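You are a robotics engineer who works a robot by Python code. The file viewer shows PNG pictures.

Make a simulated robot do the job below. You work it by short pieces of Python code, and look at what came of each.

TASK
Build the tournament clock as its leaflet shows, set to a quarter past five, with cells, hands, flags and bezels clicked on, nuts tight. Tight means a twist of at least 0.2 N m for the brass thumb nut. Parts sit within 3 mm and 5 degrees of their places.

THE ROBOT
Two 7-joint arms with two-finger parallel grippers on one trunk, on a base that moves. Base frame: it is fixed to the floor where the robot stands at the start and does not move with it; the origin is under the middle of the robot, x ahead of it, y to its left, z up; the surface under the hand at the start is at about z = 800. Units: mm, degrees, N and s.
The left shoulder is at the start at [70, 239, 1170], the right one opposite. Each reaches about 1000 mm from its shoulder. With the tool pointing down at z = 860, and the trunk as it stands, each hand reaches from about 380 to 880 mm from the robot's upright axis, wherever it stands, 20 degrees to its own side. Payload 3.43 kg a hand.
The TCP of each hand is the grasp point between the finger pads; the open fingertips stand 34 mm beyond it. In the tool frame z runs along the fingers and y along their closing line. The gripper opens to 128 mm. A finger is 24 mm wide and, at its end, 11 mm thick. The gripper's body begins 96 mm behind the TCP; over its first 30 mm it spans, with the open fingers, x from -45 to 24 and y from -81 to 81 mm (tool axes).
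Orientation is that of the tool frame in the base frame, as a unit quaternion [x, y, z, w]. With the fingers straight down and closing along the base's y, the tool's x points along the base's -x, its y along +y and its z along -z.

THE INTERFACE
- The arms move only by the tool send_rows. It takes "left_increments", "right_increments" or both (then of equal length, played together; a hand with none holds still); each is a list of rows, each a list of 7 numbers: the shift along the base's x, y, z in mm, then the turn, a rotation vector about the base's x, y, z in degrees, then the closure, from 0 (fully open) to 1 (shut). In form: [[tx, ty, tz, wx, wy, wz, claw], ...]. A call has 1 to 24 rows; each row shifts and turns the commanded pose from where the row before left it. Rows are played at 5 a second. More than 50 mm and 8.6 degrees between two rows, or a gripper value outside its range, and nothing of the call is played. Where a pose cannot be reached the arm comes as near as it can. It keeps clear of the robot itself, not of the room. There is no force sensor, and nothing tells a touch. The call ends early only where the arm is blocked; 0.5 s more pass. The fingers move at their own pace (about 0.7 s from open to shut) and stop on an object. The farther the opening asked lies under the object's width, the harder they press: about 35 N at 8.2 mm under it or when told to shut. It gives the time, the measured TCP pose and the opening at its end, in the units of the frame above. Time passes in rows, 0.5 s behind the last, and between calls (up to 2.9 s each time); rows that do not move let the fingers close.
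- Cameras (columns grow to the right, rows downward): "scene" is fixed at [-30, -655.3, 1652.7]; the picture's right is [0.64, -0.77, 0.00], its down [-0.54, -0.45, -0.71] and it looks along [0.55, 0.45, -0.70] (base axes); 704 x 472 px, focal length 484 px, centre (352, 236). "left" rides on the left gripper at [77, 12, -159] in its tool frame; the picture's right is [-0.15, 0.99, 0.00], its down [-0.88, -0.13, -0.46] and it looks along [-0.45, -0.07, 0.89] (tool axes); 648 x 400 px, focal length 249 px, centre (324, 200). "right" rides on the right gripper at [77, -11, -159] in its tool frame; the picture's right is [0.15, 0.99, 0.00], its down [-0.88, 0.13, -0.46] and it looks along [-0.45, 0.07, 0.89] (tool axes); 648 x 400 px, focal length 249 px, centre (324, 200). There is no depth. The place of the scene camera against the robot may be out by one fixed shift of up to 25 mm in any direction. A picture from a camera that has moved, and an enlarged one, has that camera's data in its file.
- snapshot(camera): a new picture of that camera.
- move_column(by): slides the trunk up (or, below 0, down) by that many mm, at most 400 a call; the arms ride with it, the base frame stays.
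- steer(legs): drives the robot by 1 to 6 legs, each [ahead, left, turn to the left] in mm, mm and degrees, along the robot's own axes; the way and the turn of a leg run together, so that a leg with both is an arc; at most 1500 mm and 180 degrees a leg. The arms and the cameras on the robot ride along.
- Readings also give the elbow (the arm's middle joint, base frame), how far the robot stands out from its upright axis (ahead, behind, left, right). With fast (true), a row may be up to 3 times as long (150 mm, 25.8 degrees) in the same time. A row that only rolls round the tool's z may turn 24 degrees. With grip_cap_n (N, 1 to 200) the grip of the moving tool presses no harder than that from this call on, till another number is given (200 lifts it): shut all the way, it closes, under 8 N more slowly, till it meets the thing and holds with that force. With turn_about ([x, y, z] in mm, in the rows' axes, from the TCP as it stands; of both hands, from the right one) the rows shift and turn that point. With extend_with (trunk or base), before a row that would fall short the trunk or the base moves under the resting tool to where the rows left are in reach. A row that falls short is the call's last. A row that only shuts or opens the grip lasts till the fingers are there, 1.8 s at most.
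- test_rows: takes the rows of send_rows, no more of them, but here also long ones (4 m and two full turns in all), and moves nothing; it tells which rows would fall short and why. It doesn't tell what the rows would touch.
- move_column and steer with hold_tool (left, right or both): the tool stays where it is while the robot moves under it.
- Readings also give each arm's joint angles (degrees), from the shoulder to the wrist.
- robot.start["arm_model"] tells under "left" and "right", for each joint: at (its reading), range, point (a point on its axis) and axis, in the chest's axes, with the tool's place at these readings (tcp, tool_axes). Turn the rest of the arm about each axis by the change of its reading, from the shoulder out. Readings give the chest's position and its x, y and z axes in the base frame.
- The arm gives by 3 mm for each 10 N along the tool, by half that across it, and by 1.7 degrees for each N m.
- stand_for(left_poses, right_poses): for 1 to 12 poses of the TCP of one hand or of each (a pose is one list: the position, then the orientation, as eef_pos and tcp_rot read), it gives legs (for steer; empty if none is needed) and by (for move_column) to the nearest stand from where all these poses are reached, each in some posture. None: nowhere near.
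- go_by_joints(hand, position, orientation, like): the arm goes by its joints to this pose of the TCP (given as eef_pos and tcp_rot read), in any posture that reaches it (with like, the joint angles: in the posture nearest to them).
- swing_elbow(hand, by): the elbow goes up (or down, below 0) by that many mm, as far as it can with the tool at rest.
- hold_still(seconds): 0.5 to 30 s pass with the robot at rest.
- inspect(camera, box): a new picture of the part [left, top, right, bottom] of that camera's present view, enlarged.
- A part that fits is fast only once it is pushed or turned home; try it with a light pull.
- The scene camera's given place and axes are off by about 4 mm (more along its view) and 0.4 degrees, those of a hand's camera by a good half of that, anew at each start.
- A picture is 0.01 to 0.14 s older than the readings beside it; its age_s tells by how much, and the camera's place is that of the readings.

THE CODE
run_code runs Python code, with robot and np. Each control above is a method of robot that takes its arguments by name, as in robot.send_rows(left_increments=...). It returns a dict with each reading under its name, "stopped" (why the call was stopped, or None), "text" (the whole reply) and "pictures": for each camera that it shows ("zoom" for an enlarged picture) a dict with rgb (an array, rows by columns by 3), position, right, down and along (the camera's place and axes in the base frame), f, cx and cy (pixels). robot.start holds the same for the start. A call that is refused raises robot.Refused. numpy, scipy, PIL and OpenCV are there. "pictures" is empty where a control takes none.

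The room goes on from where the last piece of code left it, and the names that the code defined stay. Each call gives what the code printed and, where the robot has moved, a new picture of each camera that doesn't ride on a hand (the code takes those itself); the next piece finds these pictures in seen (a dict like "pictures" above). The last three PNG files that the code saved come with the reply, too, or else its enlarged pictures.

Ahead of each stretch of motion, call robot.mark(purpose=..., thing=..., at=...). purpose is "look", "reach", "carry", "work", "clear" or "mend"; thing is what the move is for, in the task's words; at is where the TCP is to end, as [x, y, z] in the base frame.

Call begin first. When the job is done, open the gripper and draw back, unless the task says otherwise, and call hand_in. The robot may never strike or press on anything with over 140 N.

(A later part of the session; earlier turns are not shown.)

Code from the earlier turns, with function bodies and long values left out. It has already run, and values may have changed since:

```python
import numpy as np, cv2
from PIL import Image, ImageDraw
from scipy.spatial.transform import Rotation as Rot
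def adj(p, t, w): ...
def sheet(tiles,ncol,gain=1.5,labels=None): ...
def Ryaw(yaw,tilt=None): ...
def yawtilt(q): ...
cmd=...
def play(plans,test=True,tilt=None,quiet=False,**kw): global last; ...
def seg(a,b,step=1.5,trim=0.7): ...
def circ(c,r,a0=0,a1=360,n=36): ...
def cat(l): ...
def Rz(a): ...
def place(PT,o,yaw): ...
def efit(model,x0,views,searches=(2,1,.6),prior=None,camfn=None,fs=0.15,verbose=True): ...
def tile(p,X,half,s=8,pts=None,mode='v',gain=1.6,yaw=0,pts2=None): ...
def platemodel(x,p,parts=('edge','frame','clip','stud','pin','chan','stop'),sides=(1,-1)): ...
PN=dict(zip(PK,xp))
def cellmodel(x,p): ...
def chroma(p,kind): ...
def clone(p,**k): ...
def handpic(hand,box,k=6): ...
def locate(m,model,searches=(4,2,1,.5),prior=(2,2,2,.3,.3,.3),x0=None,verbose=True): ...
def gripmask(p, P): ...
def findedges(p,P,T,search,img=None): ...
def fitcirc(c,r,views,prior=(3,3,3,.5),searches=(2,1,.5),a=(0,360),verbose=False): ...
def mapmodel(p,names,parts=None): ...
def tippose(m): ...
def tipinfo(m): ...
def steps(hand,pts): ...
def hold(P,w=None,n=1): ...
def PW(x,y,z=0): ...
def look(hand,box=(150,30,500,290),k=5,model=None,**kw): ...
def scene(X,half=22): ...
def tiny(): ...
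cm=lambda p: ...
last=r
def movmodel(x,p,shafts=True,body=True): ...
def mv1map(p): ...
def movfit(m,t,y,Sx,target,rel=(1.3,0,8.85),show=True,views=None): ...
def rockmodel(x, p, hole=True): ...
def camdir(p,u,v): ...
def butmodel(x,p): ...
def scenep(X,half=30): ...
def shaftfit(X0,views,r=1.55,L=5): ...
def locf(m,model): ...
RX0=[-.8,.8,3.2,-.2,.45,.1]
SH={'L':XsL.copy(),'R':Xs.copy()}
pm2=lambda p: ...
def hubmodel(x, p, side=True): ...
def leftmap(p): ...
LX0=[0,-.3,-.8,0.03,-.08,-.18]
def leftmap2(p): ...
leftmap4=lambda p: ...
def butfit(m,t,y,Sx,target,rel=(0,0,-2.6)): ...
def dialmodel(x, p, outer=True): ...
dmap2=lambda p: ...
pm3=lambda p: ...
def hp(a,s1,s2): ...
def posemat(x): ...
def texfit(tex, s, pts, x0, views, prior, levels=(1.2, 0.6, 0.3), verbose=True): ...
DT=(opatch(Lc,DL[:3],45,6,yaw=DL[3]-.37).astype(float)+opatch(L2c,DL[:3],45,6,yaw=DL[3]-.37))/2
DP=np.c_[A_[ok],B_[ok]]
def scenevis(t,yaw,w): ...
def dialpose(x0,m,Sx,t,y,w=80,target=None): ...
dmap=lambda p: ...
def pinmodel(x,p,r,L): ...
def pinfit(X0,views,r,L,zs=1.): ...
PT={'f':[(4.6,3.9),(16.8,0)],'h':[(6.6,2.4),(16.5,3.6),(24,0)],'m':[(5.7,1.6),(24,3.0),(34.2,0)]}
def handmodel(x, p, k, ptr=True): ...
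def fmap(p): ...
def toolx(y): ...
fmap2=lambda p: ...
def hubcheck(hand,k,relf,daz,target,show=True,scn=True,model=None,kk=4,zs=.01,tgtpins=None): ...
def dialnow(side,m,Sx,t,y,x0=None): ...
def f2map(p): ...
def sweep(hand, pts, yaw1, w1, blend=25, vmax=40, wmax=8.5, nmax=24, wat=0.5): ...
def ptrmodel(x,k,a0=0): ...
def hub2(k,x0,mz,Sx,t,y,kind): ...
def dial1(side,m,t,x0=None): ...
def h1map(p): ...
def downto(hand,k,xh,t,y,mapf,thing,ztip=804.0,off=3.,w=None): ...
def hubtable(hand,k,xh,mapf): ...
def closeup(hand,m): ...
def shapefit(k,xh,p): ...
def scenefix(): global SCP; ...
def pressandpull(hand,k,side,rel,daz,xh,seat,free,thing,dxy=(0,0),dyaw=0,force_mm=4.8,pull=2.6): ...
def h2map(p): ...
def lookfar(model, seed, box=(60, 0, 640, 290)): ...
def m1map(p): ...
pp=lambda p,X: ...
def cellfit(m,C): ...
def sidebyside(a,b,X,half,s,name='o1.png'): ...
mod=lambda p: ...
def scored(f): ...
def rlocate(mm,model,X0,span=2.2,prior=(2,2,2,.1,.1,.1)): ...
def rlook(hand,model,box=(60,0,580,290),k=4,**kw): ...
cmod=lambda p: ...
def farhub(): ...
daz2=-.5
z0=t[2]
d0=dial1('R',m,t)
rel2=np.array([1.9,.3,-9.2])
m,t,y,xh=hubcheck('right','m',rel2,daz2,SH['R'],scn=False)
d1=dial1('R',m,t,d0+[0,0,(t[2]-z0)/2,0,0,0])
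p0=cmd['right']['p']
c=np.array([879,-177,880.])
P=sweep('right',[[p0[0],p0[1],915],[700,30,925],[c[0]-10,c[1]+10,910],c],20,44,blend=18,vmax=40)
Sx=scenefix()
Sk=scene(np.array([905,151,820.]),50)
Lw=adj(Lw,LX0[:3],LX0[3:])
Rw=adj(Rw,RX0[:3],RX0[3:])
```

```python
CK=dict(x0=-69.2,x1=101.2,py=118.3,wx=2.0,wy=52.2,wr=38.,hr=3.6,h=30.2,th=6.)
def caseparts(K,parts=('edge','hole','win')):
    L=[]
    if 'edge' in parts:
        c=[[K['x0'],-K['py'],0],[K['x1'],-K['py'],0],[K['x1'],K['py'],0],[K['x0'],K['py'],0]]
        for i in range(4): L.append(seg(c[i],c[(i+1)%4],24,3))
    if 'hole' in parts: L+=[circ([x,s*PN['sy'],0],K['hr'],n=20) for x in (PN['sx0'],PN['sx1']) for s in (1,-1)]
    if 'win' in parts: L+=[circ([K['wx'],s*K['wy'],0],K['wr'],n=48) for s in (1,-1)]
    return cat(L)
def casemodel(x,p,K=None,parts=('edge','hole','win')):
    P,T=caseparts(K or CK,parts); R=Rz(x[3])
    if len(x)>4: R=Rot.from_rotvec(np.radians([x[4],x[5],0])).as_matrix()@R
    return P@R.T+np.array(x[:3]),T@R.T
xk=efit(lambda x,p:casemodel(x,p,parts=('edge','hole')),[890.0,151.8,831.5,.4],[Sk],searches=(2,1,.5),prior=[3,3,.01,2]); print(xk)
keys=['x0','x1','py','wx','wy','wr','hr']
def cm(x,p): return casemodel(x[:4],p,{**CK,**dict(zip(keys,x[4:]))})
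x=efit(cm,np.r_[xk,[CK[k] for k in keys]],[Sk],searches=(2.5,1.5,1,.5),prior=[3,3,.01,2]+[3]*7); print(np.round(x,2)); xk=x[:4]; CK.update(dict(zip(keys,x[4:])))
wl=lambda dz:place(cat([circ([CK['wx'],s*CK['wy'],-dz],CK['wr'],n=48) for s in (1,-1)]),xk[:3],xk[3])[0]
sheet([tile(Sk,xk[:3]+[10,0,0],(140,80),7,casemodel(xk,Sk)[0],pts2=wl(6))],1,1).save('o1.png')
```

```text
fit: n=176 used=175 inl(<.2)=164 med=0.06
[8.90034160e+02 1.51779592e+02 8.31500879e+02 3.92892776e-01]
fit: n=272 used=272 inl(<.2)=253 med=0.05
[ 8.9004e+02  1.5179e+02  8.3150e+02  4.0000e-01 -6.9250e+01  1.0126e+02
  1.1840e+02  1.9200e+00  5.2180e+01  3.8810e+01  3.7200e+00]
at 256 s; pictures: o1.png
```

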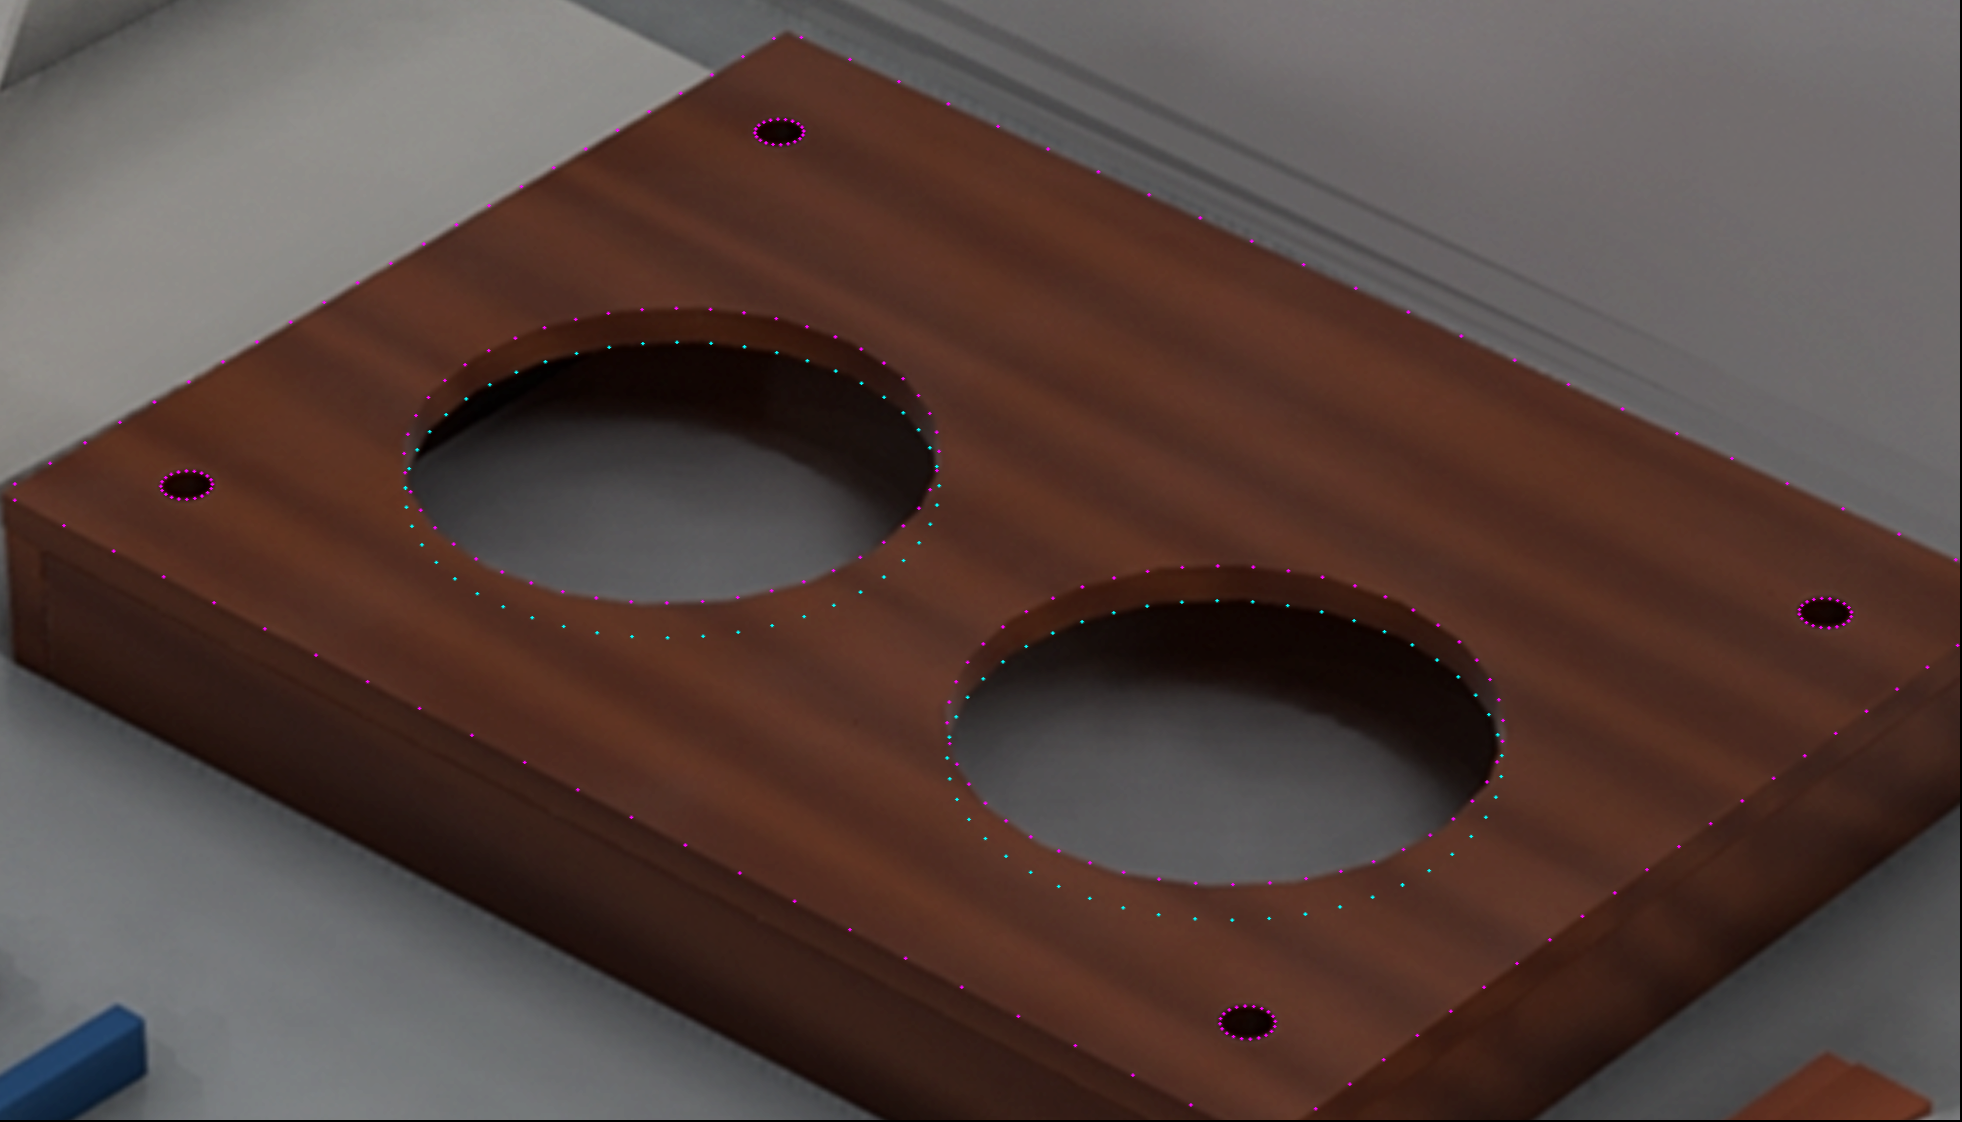

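```python
CK['wx']=2.0
web=xk[:3]+Rz(xk[3])@[2.,0,0]; print(web)
c=np.r_[web[:2],846]-[-1.5,3,-32]
robot.mark(purpose='reach',thing='case',at=c.tolist())
P=sweep('left',[[700,270,925],[c[0]-25,c[1]+8,912],c],0.4,44,blend=25,vmax=42)
print(np.round(P,1))
play({'left':P})
kmod=lambda p:casemodel(xk,p)
m,t,y=rlook('left',kmod,box=(30,0,620,290))
sheet([tile(m,web+[-15,0,0],(130,65),7,kmod(m)[0],mode='o')],1,1).save('o1.png')
```

```text
[892.04053258 151.80698993 831.50006502]
[[5.697e+02 4.841e+02 9.157e+02 0.000e+00 4.400e+01]
 [5.912e+02 4.487e+02 9.172e+02 0.000e+00 4.400e+01]
 [6.128e+02 4.133e+02 9.188e+02 1.000e-01 4.400e+01]
 [6.344e+02 3.779e+02 9.203e+02 1.000e-01 4.400e+01]
 [6.559e+02 3.424e+02 9.219e+02 1.000e-01 4.400e+01]
 [6.775e+02 3.070e+02 9.234e+02 2.000e-01 4.400e+01]
 [7.009e+02 2.730e+02 9.244e+02 2.000e-01 4.400e+01]
 [7.335e+02 2.475e+02 9.224e+02 2.000e-01 4.400e+01]
 [7.678e+02 2.245e+02 9.198e+02 3.000e-01 4.400e+01]
 [8.022e+02 2.014e+02 9.171e+02 3.000e-01 4.400e+01]
 [8.365e+02 1.783e+02 9.145e+02 3.000e-01 4.400e+01]
 [8.705e+02 1.571e+02 9.059e+02 4.000e-01 4.400e+01]
 [8.875e+02 1.507e+02 8.862e+02 4.000e-01 4.400e+01]
 [8.935e+02 1.488e+02 8.780e+02 4.000e-01 4.400e+01]
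 [8.935e+02 1.488e+02 8.780e+02 4.000e-01 4.400e+01]]
t=259.5 left tcp [890.9, 153.0, 878.7] err [-2.6  4.2  0.7] yaw -0.23 tilt [0.   0.11] w 44.2 j [88.5, 15.0, -95.8, 50.3, -87.1, 84.1, -145.0]
fit: n=272 used=200 inl(<.2)=183 med=0.04
camera correction [-0.1   1.54 -0.2  -0.03 -0.06 -0.22]
tip [891.95 152.67 846.85] tip-cmd [ -1.59   3.86 -31.15] yaw -0.04 (-0.44) tilt [-0.06  0.29]
at 259 s; pictures: scene, o1.png
```

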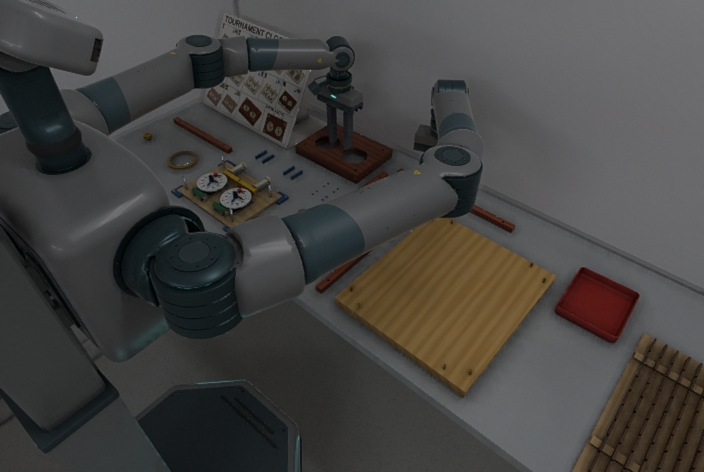

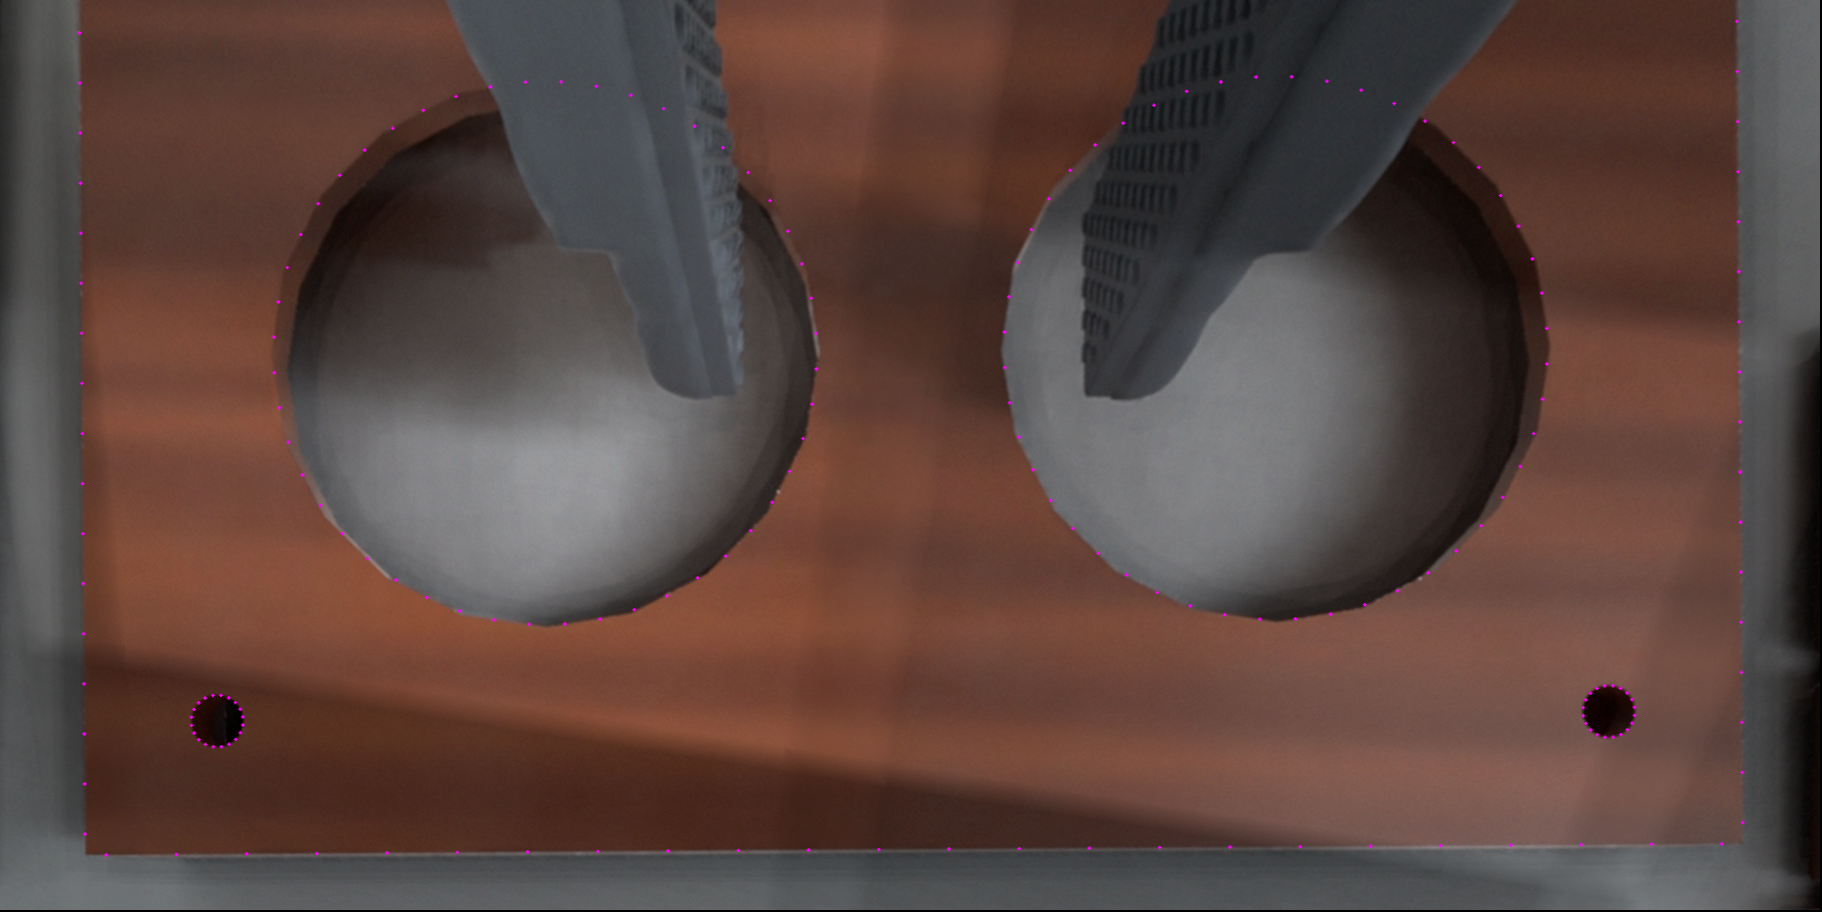

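```python
Sx=scenefix()
Lw2=rlocate(dict(Lw),pm3,np.zeros(6))
DL={}
for s in 'LR':
    x=texfit(DT,6,DP,[SH[s][0],SH[s][1],831.4,-1.0,0,0],[Sx,Lw2],prior=[3,3,3,3,.3,.3],verbose=False); DL[s]=x; print(s,np.round(x,2))
def ptrmodel(x,p):
    q=PT['m']; L=[]
    for s in (1,-1):
        for a,b in zip(q[:-1],q[1:]): L.append(seg([a[0],s*a[1],0],[b[0],s*b[1],0],8,1.5))
    return place(cat(L),x[:3],x[3])
for s in 'LR':
    xt=efit(lambda x,p:cat([circ(x,5.8,n=28),circ(x,1.92,n=14)]),[*DL[s][:2],849.6],[Sx,Lw2],searches=(1.2,.6,.4),prior=[1,1,2],verbose=False)
    xq=efit(ptrmodel,[*DL[s][:2],841.6,-91],[Sx,Lw2],searches=(1.2,.6,.4),prior=[.3,.3,2,2],verbose=False)
    print(s,'hub top',np.round(xt,2),round(xt[2]-PN['oz'],2),'pointer',np.round(xq,2),round(xq[2]-PN['oz'],2))
    if s=='L': sheet([tile(p,xq[:3]+[0,-15,0],(28,22),14,ptrmodel(xq,p)[0],pts2=circ(xt,5.8)[0]) for p in (Sx,Lw2)],2,1).save('o1.png')
```

```text
SCP [ 0.0084 -0.0058  0.0606]
fit: n=256 used=181 inl(<.2)=136 med=0.11
camera correction [-0.33 -0.31  0.41 -0.02  0.09 -0.05]
L [ 5.4892e+02  3.1883e+02  8.3121e+02 -1.0800e+00 -5.0000e-02 -7.0000e-02]
R [ 5.4551e+02  2.1589e+02  8.3136e+02 -7.8000e-01 -5.0000e-02 -6.0000e-02]
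L hub top [549.06 318.77 849.6 ] 38.76 pointer [549.04 318.38 840.55 -90.28] 29.71
R hub top [545.8  215.43 849.72] 38.88 pointer [545.45 214.35 840.97 -89.07] 30.13
at 259 s; pictures: o1.png
```

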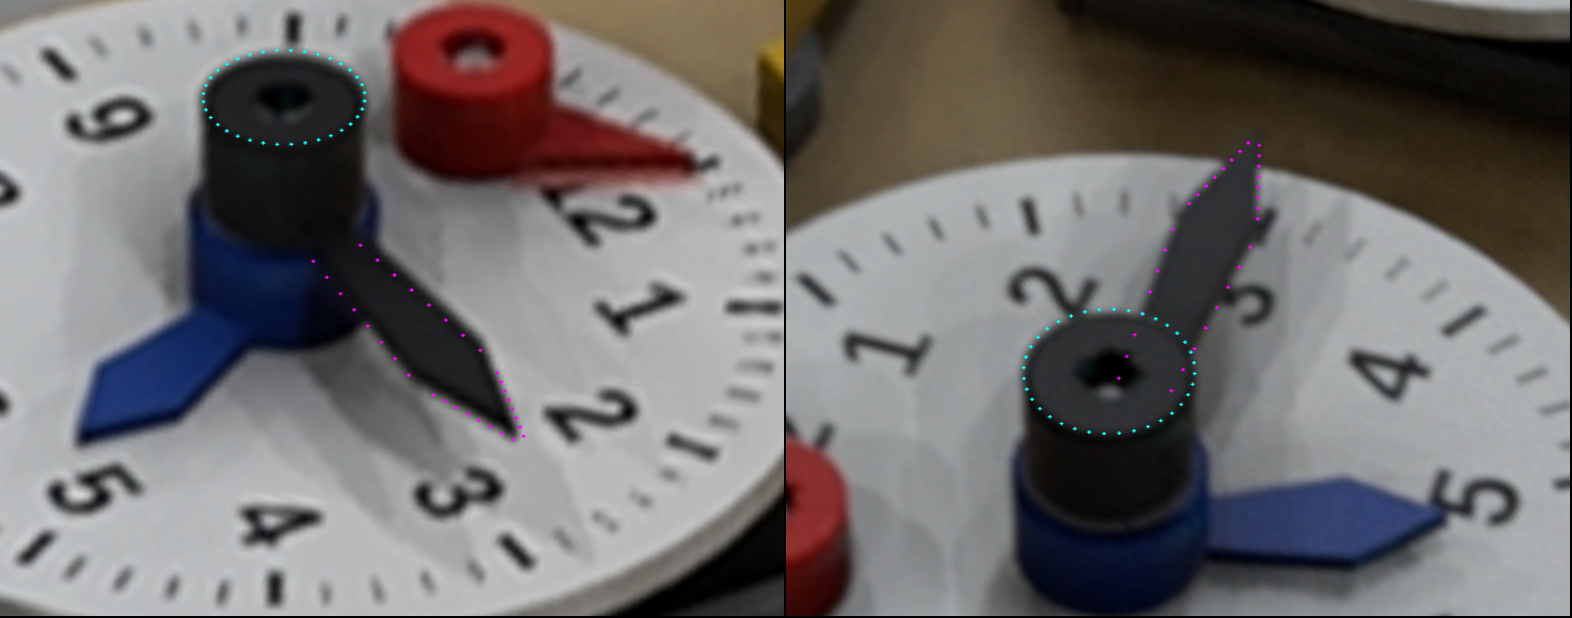

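```python
d=np.r_[web[:2],827.4]-t; print(d)
robot.mark(purpose='reach',thing='case',at=(cmd['left']['p']+d).tolist())
play({'left':steps('left',[dict(dx=d[0],dy=d[1],dz=d[2]*.45,dyaw=.4,w=41),dict(dz=d[2]*.4),dict(dz=d[2]*.15)])})
m,t,y=rlook('left',kmod,box=(30,0,620,290)); print('web in tool',np.round((web-t)@tippose(m)[1],2))
Sk=scene(web,25)
sheet([tile(m,web+[0,0,0],(45,35),10,kmod(m)[0],mode='o'),tile(Sk,web,(45,35),10)],2,1).save('o1.png')
```

```text
[  0.08779104  -0.85947275 -19.44537327]
t=261.2 left tcp [891.4, 148.6, 860.4] err [-2.2  0.7  1.8] yaw 0.34 tilt [-0.11  0.11] w 41.1 j [87.1, 14.6, -96.2, 49.9, -87.8, 82.7, -144.3]
fit: n=272 used=174 inl(<.2)=161 med=0.04
camera correction [ 0.04  0.67 -0.33 -0.04 -0.13 -0.18]
tip [891.29 149.94 827.98] tip-cmd [ -2.34   2.   -30.57] yaw 0.56 (-0.24) tilt [0.   0.19]
web in tool [-0.75  1.86 -3.52]
at 261 s; pictures: scene, o1.png
```

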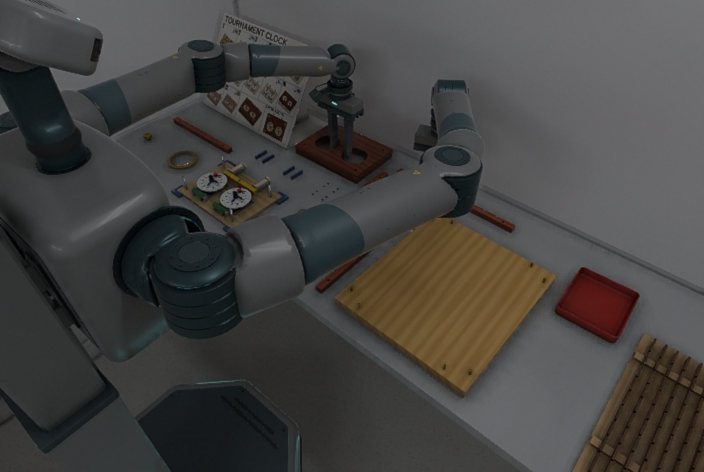

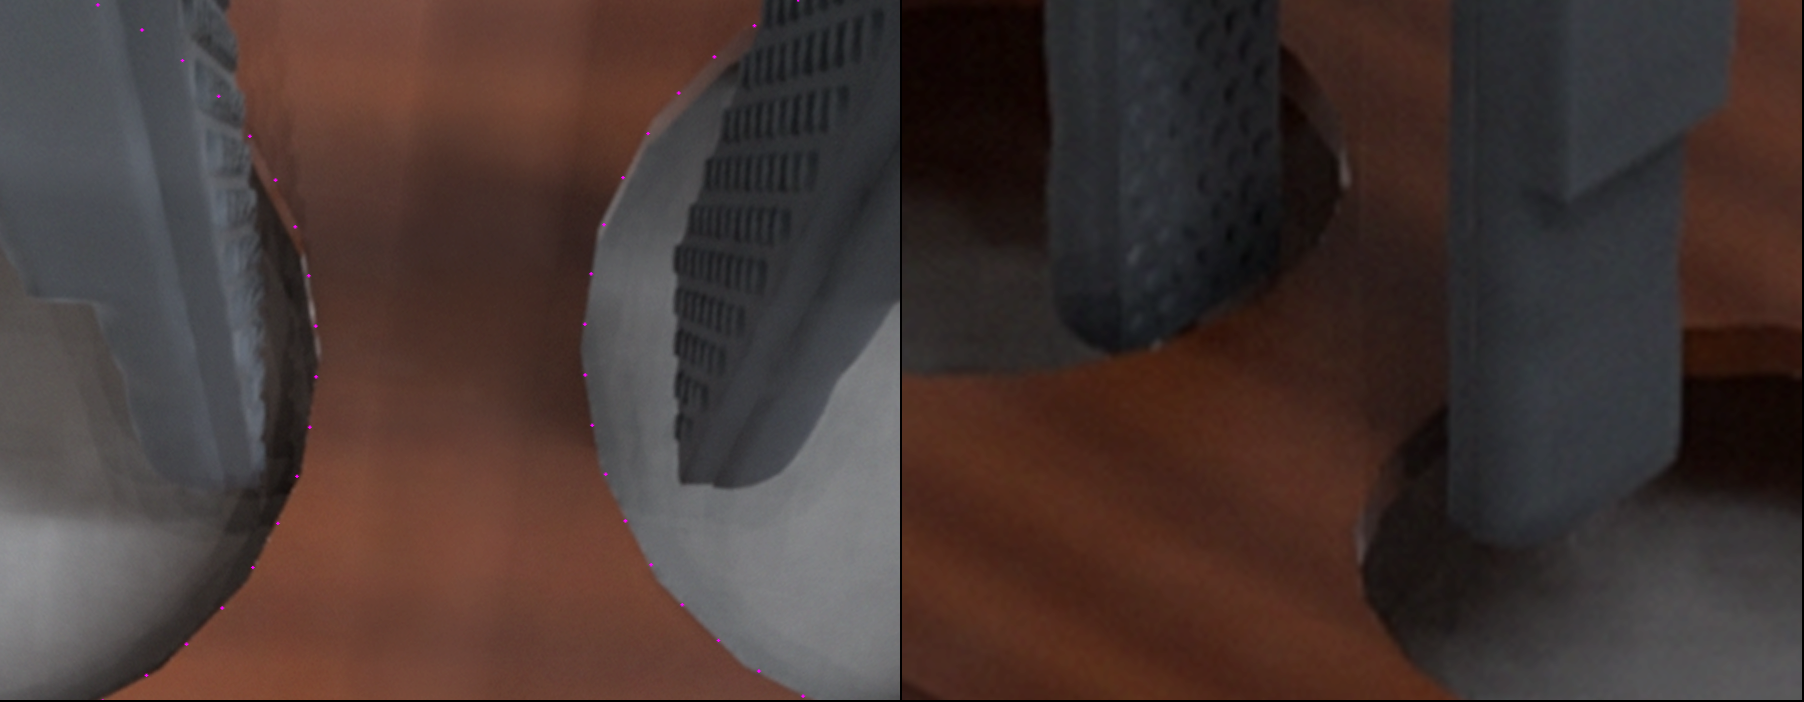

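```python
play({'left':steps('left',[dict(dx=.8,dy=1.9,dz=-1.0),dict(),dict(w=0),dict()])},grip_cap_n=22)
def caseinhand(x0=None,verbose=True):
    # pose of the case in the tool frame, from the hand camera alone
    mm=handpic('left',(20,0,630,290),4); ma=adj(mm,LX0[:3],LX0[3:]); t,R=tippose(ma)
    c0=t+R@caseinhand.rel; y=yawtilt(Rot.from_matrix(R).as_quat())[0]
    x=efit(lambda x,p:casemodel(x,p),np.r_[c0,y+caseinhand.dy,0,0],[ma],searches=(3,2,1,.5),prior=[3,3,3,2,2,2],verbose=verbose)
    Rc_=Rot.from_rotvec(np.radians([x[4],x[5],0])).as_matrix()@Rz(x[3])
    caseinhand.rel=(x[:3]-t)@R; caseinhand.R=R.T@Rc_; caseinhand.dy=x[3]-y
    print('case in tool',np.round(caseinhand.rel,2),'yaw diff %.2f'%(x[3]-y),'case tilt',np.round(x[4:],2),'in-tool rotvec',np.round(np.degrees(Rot.from_matrix(Ryaw(0).as_matrix()@caseinhand.R).as_rotvec()),2))
    return mm,ma,x
caseinhand.rel=np.array([2.,0,-4.4]); caseinhand.dy=0
mm,ma,xc_=caseinhand()
if 27<last['left_gripper_width']<33:
    robot.mark(purpose='carry',thing='case',at=(np.r_[PW(2,0,0)[:2],869]).tolist())
    play({'left':steps('left',[dict(dz=3),dict(dz=7),dict(dz=10)])})
    mm,ma,xc_=caseinhand()
    Sk=scene(web,50); Image.fromarray(np.clip(Sk['rgb']*2.0,0,255).astype(np.uint8)).resize((1260,900)).save('o1.png')
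```

```text
t=263.0 left tcp [891.7, 151.0, 858.2] err [-2.7  1.2  0.6] yaw 0.46 tilt [0.23 0.  ] w 25.6 j [87.0, 14.6, -96.3, 49.5, -88.0, 82.6, -144.5]
fit: n=272 used=167 inl(<.2)=156 med=0.03
case in tool [ 2.23 -0.01 -4.97] yaw diff -0.23 case tilt [-0.03  0.01] in-tool rotvec [-0.25 -0.11 -0.23]
at 263 s; pictures: scene, 2533_zoom.png, 2534_zoom.png, 2535_zoom.png
```

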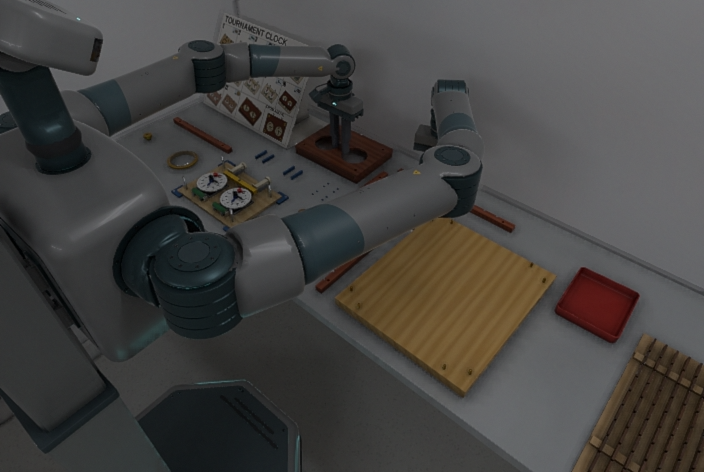

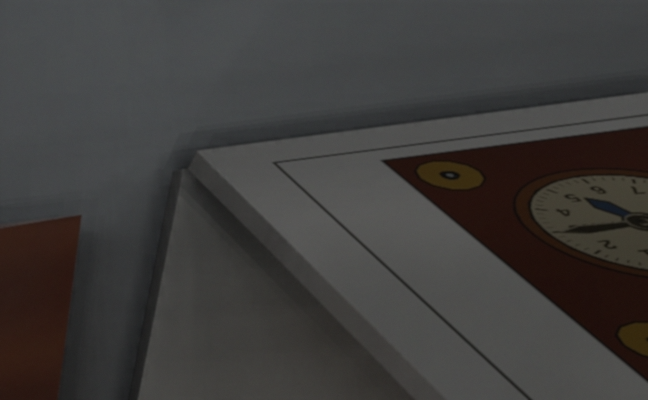

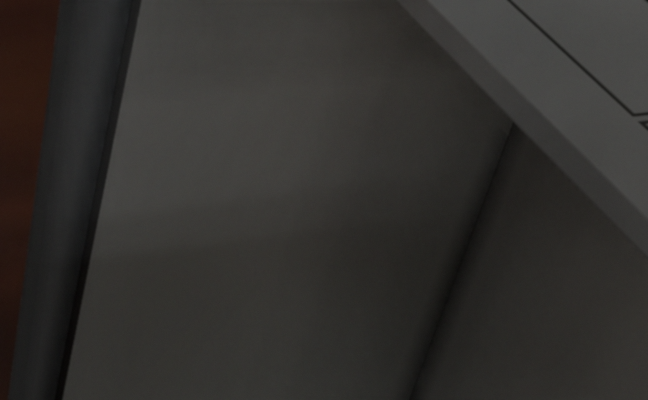

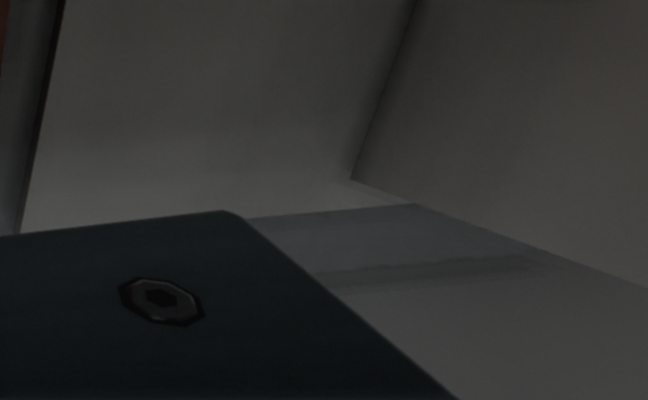

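```python
m=rlocate(mm,kmod,LX0); Sk=scene(web,25)
sheet([tile(m,web+[0,0,0],(32,30),14,kmod(m)[0],mode='o',gain=2),tile(Sk,web,(32,30),14,gain=2)],2,1).save('o1.png')
```

```text
fit: n=272 used=166 inl(<.2)=156 med=0.03
camera correction [-0.14  1.22  0.2   0.04 -0.11 -0.17]
at 263 s; pictures: o1.png
```

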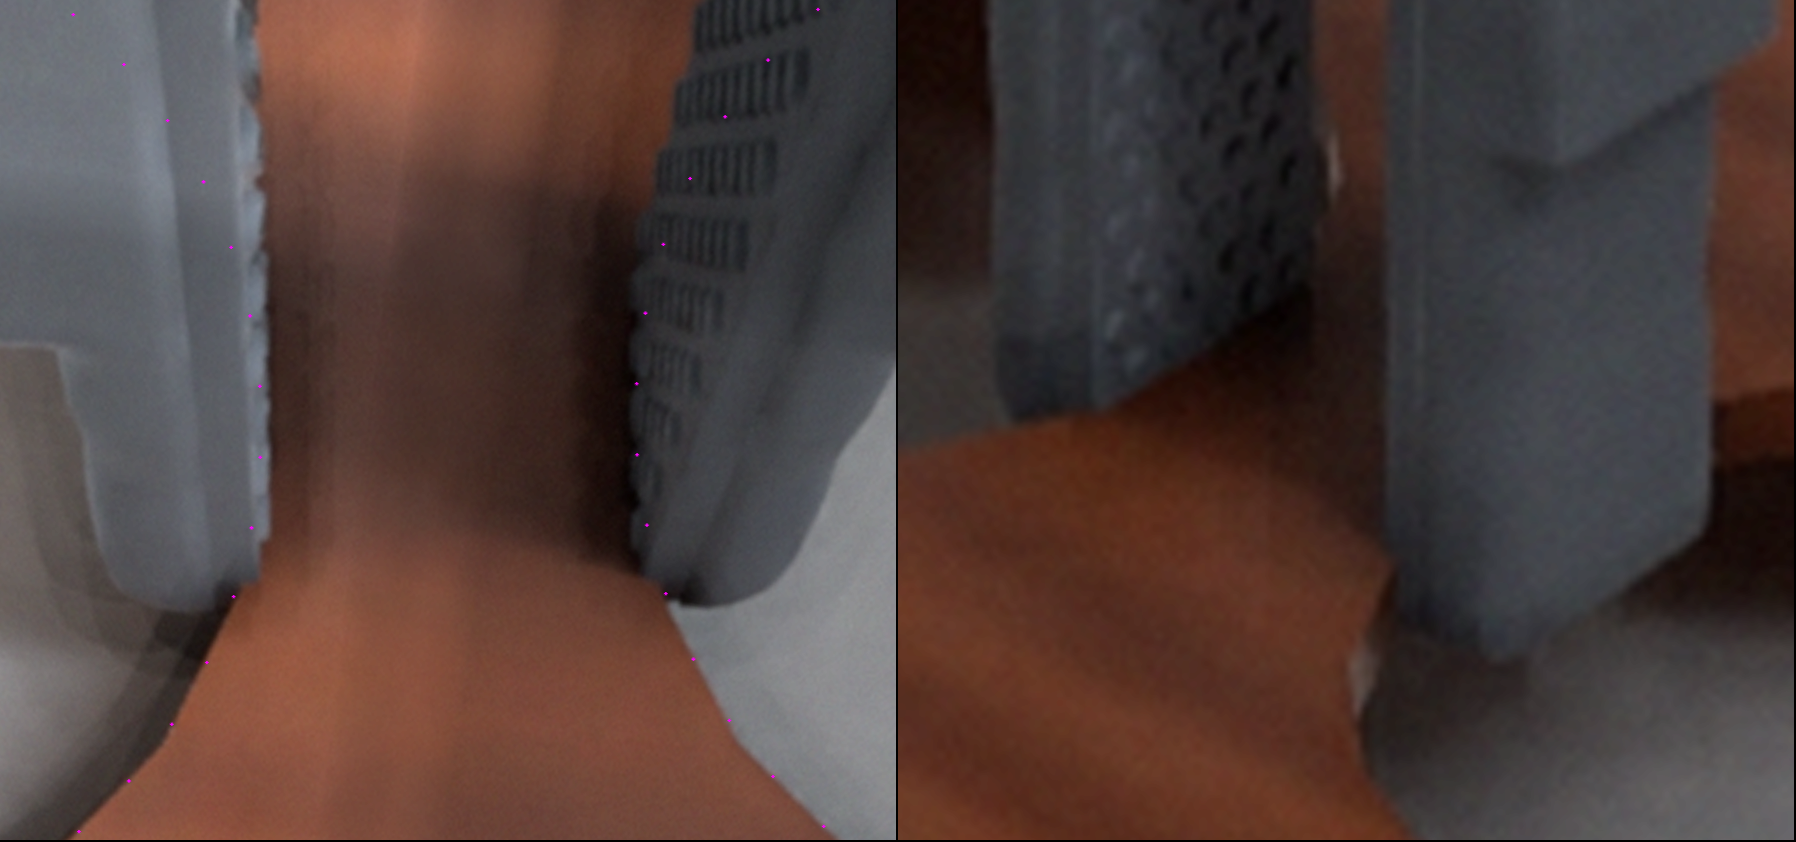

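```python
robot.mark(purpose='carry',thing='case',at=(np.r_[PW(2,0,0)[:2],875]).tolist())
play({'left':steps('left',[dict(dz=3),dict(dz=7),dict(dz=10)])})
mm,ma,xc_=caseinhand()
Sk=scene(web,50); Image.fromarray(np.clip(Sk['rgb']*2.0,0,255).astype(np.uint8)).resize((1260,900)).save('o1.png')
```

```text
t=264.1 left tcp [892.3, 152.4, 878.0] err [-2.1  2.6  0.4] yaw 0.46 tilt [0.23 0.  ] w 25.6 j [88.5, 15.0, -95.9, 50.5, -87.5, 84.1, -144.1]
fit: n=272 used=166 inl(<.2)=155 med=0.04
case in tool [ 2.24 -0.03 -5.01] yaw diff -0.23 case tilt [-0.   -0.09] in-tool rotvec [-0.25 -0.06 -0.23]
at 264 s; pictures: scene, o1.png
```

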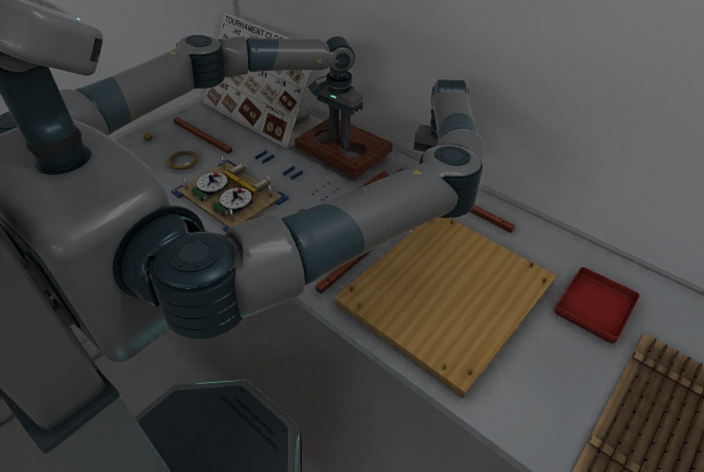

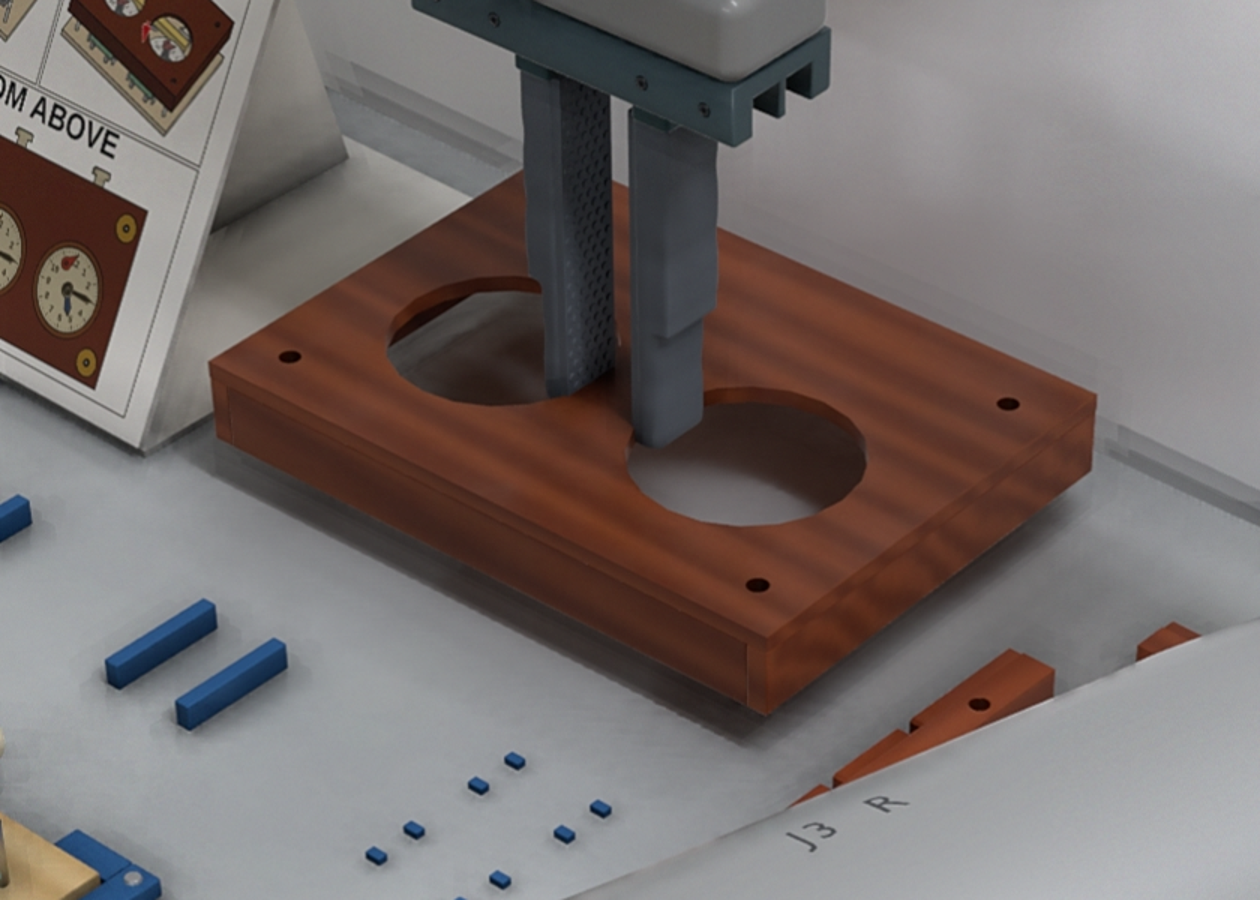

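```python
yw=PN['yaw']+.23+.2
tip=np.r_[PW(2.24,0,0)[:2],PN['oz']+64-5]; c=tip-[-2,2.5,-31]; print(c,yw)
robot.mark(purpose='carry',thing='case',at=c.tolist())
p0=cmd['left']['p']
P=sweep('left',[[p0[0]-25,p0[1],915],[790,p0[1],930],[690,175,932],[c[0]+12,c[1]-8,932],[c[0],c[1],926],c],yw,0,blend=14,vmax=30)
print(np.round(P,1))
play({'left':P})
mm,ma,xc_=caseinhand()
Sk=scenep(PW(10,0,40),52); Image.fromarray(np.clip(Sk['rgb']*2.0,0,255).astype(np.uint8)).resize((1400,1000)).save('o1.png')
Image.fromarray(np.clip(mm['rgb'][::2,::2]*1.8,0,255).astype(np.uint8)).save('o2.png')
```

```text
[549.76870678 264.42878219 900.8438214 ] -0.7012087173459567
[[ 8.872e+02  1.498e+02  8.884e+02  8.000e-01  0.000e+00]
 [ 8.696e+02  1.498e+02  9.115e+02  6.000e-01  0.000e+00]
 [ 8.422e+02  1.498e+02  9.201e+02  5.000e-01  0.000e+00]
 [ 8.136e+02  1.498e+02  9.255e+02  4.000e-01  0.000e+00]
 [ 7.849e+02  1.515e+02  9.299e+02  3.000e-01  0.000e+00]
 [ 7.566e+02  1.582e+02  9.307e+02  2.000e-01  0.000e+00]
 [ 7.284e+02  1.653e+02  9.312e+02  1.000e-01  0.000e+00]
 [ 7.002e+02  1.725e+02  9.318e+02  0.000e+00  0.000e+00]
 [ 6.741e+02  1.851e+02  9.320e+02 -1.000e-01  0.000e+00]
 [ 6.496e+02  2.007e+02  9.320e+02 -2.000e-01  0.000e+00]
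 [ 6.250e+02  2.163e+02  9.320e+02 -3.000e-01  0.000e+00]
 [ 6.004e+02  2.319e+02  9.320e+02 -4.000e-01  0.000e+00]
 [ 5.759e+02  2.475e+02  9.320e+02 -5.000e-01  0.000e+00]
 [ 5.525e+02  2.626e+02  9.263e+02 -6.000e-01  0.000e+00]
 [ 5.498e+02  2.644e+02  9.081e+02 -7.000e-01  0.000e+00]
 [ 5.498e+02  2.644e+02  9.008e+02 -7.000e-01  0.000e+00]
 [ 5.498e+02  2.644e+02  9.008e+02 -7.000e-01  0.000e+00]]
t=268.6 left tcp [548.3, 268.3, 901.4] err [-1.5  3.9  0.6] yaw -1.03 tilt [0.   0.23] w 25.6 j [93.5, 57.5, -99.5, 133.1, -93.2, 83.9, -105.4]
fit: n=272 used=166 inl(<.2)=158 med=0.04
case in tool [ 2.22 -0.06 -4.95] yaw diff -0.23 case tilt [-0.17  0.21] in-tool rotvec [-0.23 -0.09 -0.23]
at 269 s; pictures: scene, o1.png, o2.png
```

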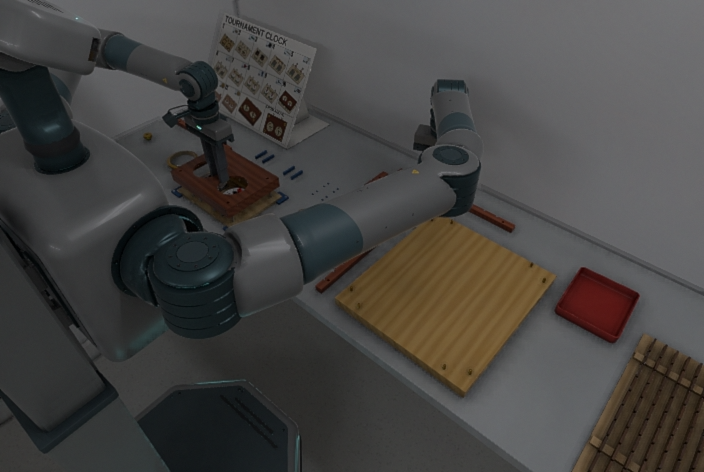

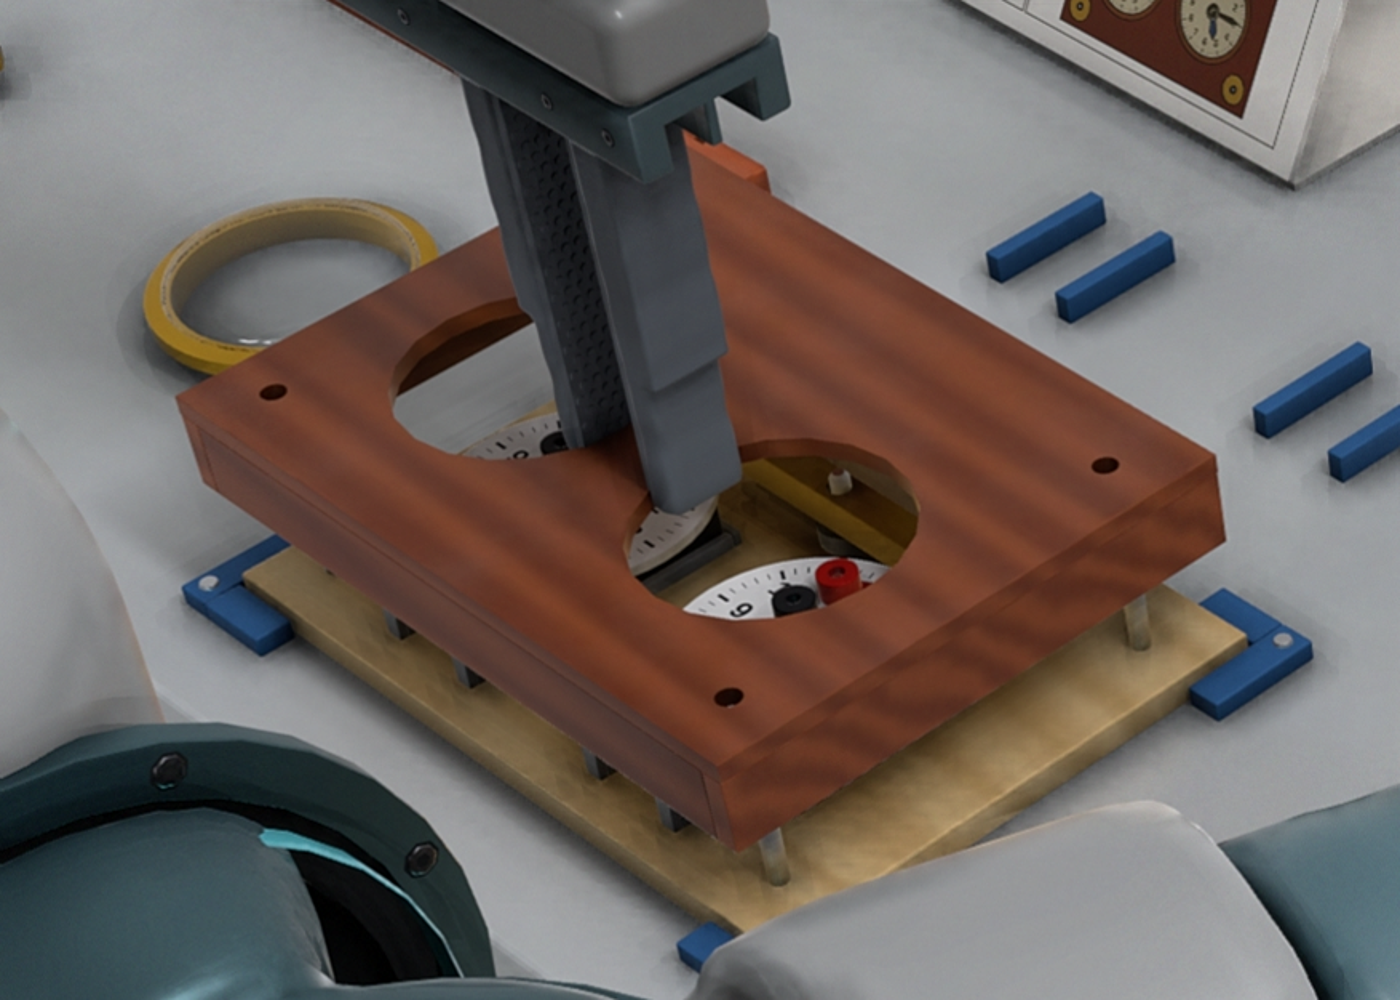

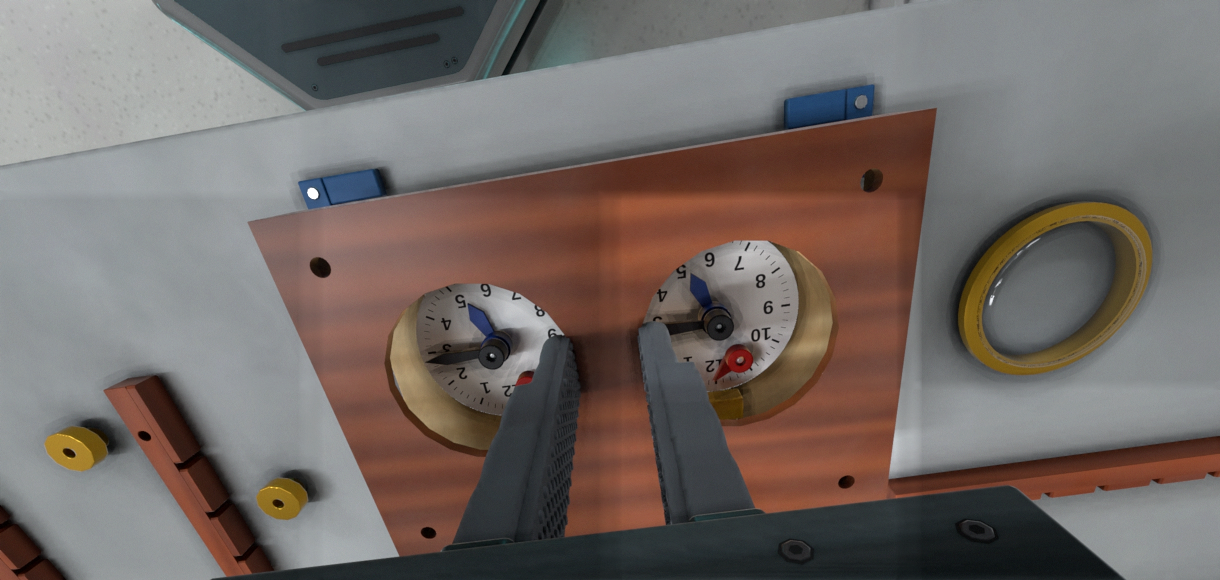

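```python
REF={}
for s in 'LR':
    REF['m'+s]=np.r_[efit(lambda x,p:cat([circ(x,5.8,n=28),circ(x,1.92,n=14)]),[*DL[s][:2],849.6],[Sx,Lw2],searches=(1.2,.6,.4),prior=[1,1,2],verbose=False),5.8]
for n,sy in (('sNL',1),('sNR',-1)):
    g0=PW(-76.3,sy*125.3,-1.55)
    x=fitcirc(g0,2.4,[Sx],prior=(3,3,.01,.1),searches=(3,2,1,.5)); REF[n]=x; print(n,np.round(g0,2),np.round(x,2))
sheet([tile(Sx,REF[n][:3],(12,10),20,circ(REF[n][:3],REF[n][3])[0]) for n in ('sNL','sNR')]+[tile(ma,REF[n][:3],(12,10),20,circ(REF[n][:3],REF[n][3])[0]) for n in ('sNL','sNR')],4,1).save('o1.png')
```

```text
sNL [471.72 393.75 809.29] [471.21 392.2  809.29   2.4 ]
sNR [466.77 143.2  809.29] [465.32 145.44 809.29   3.91]
at 269 s; pictures: o1.png
```

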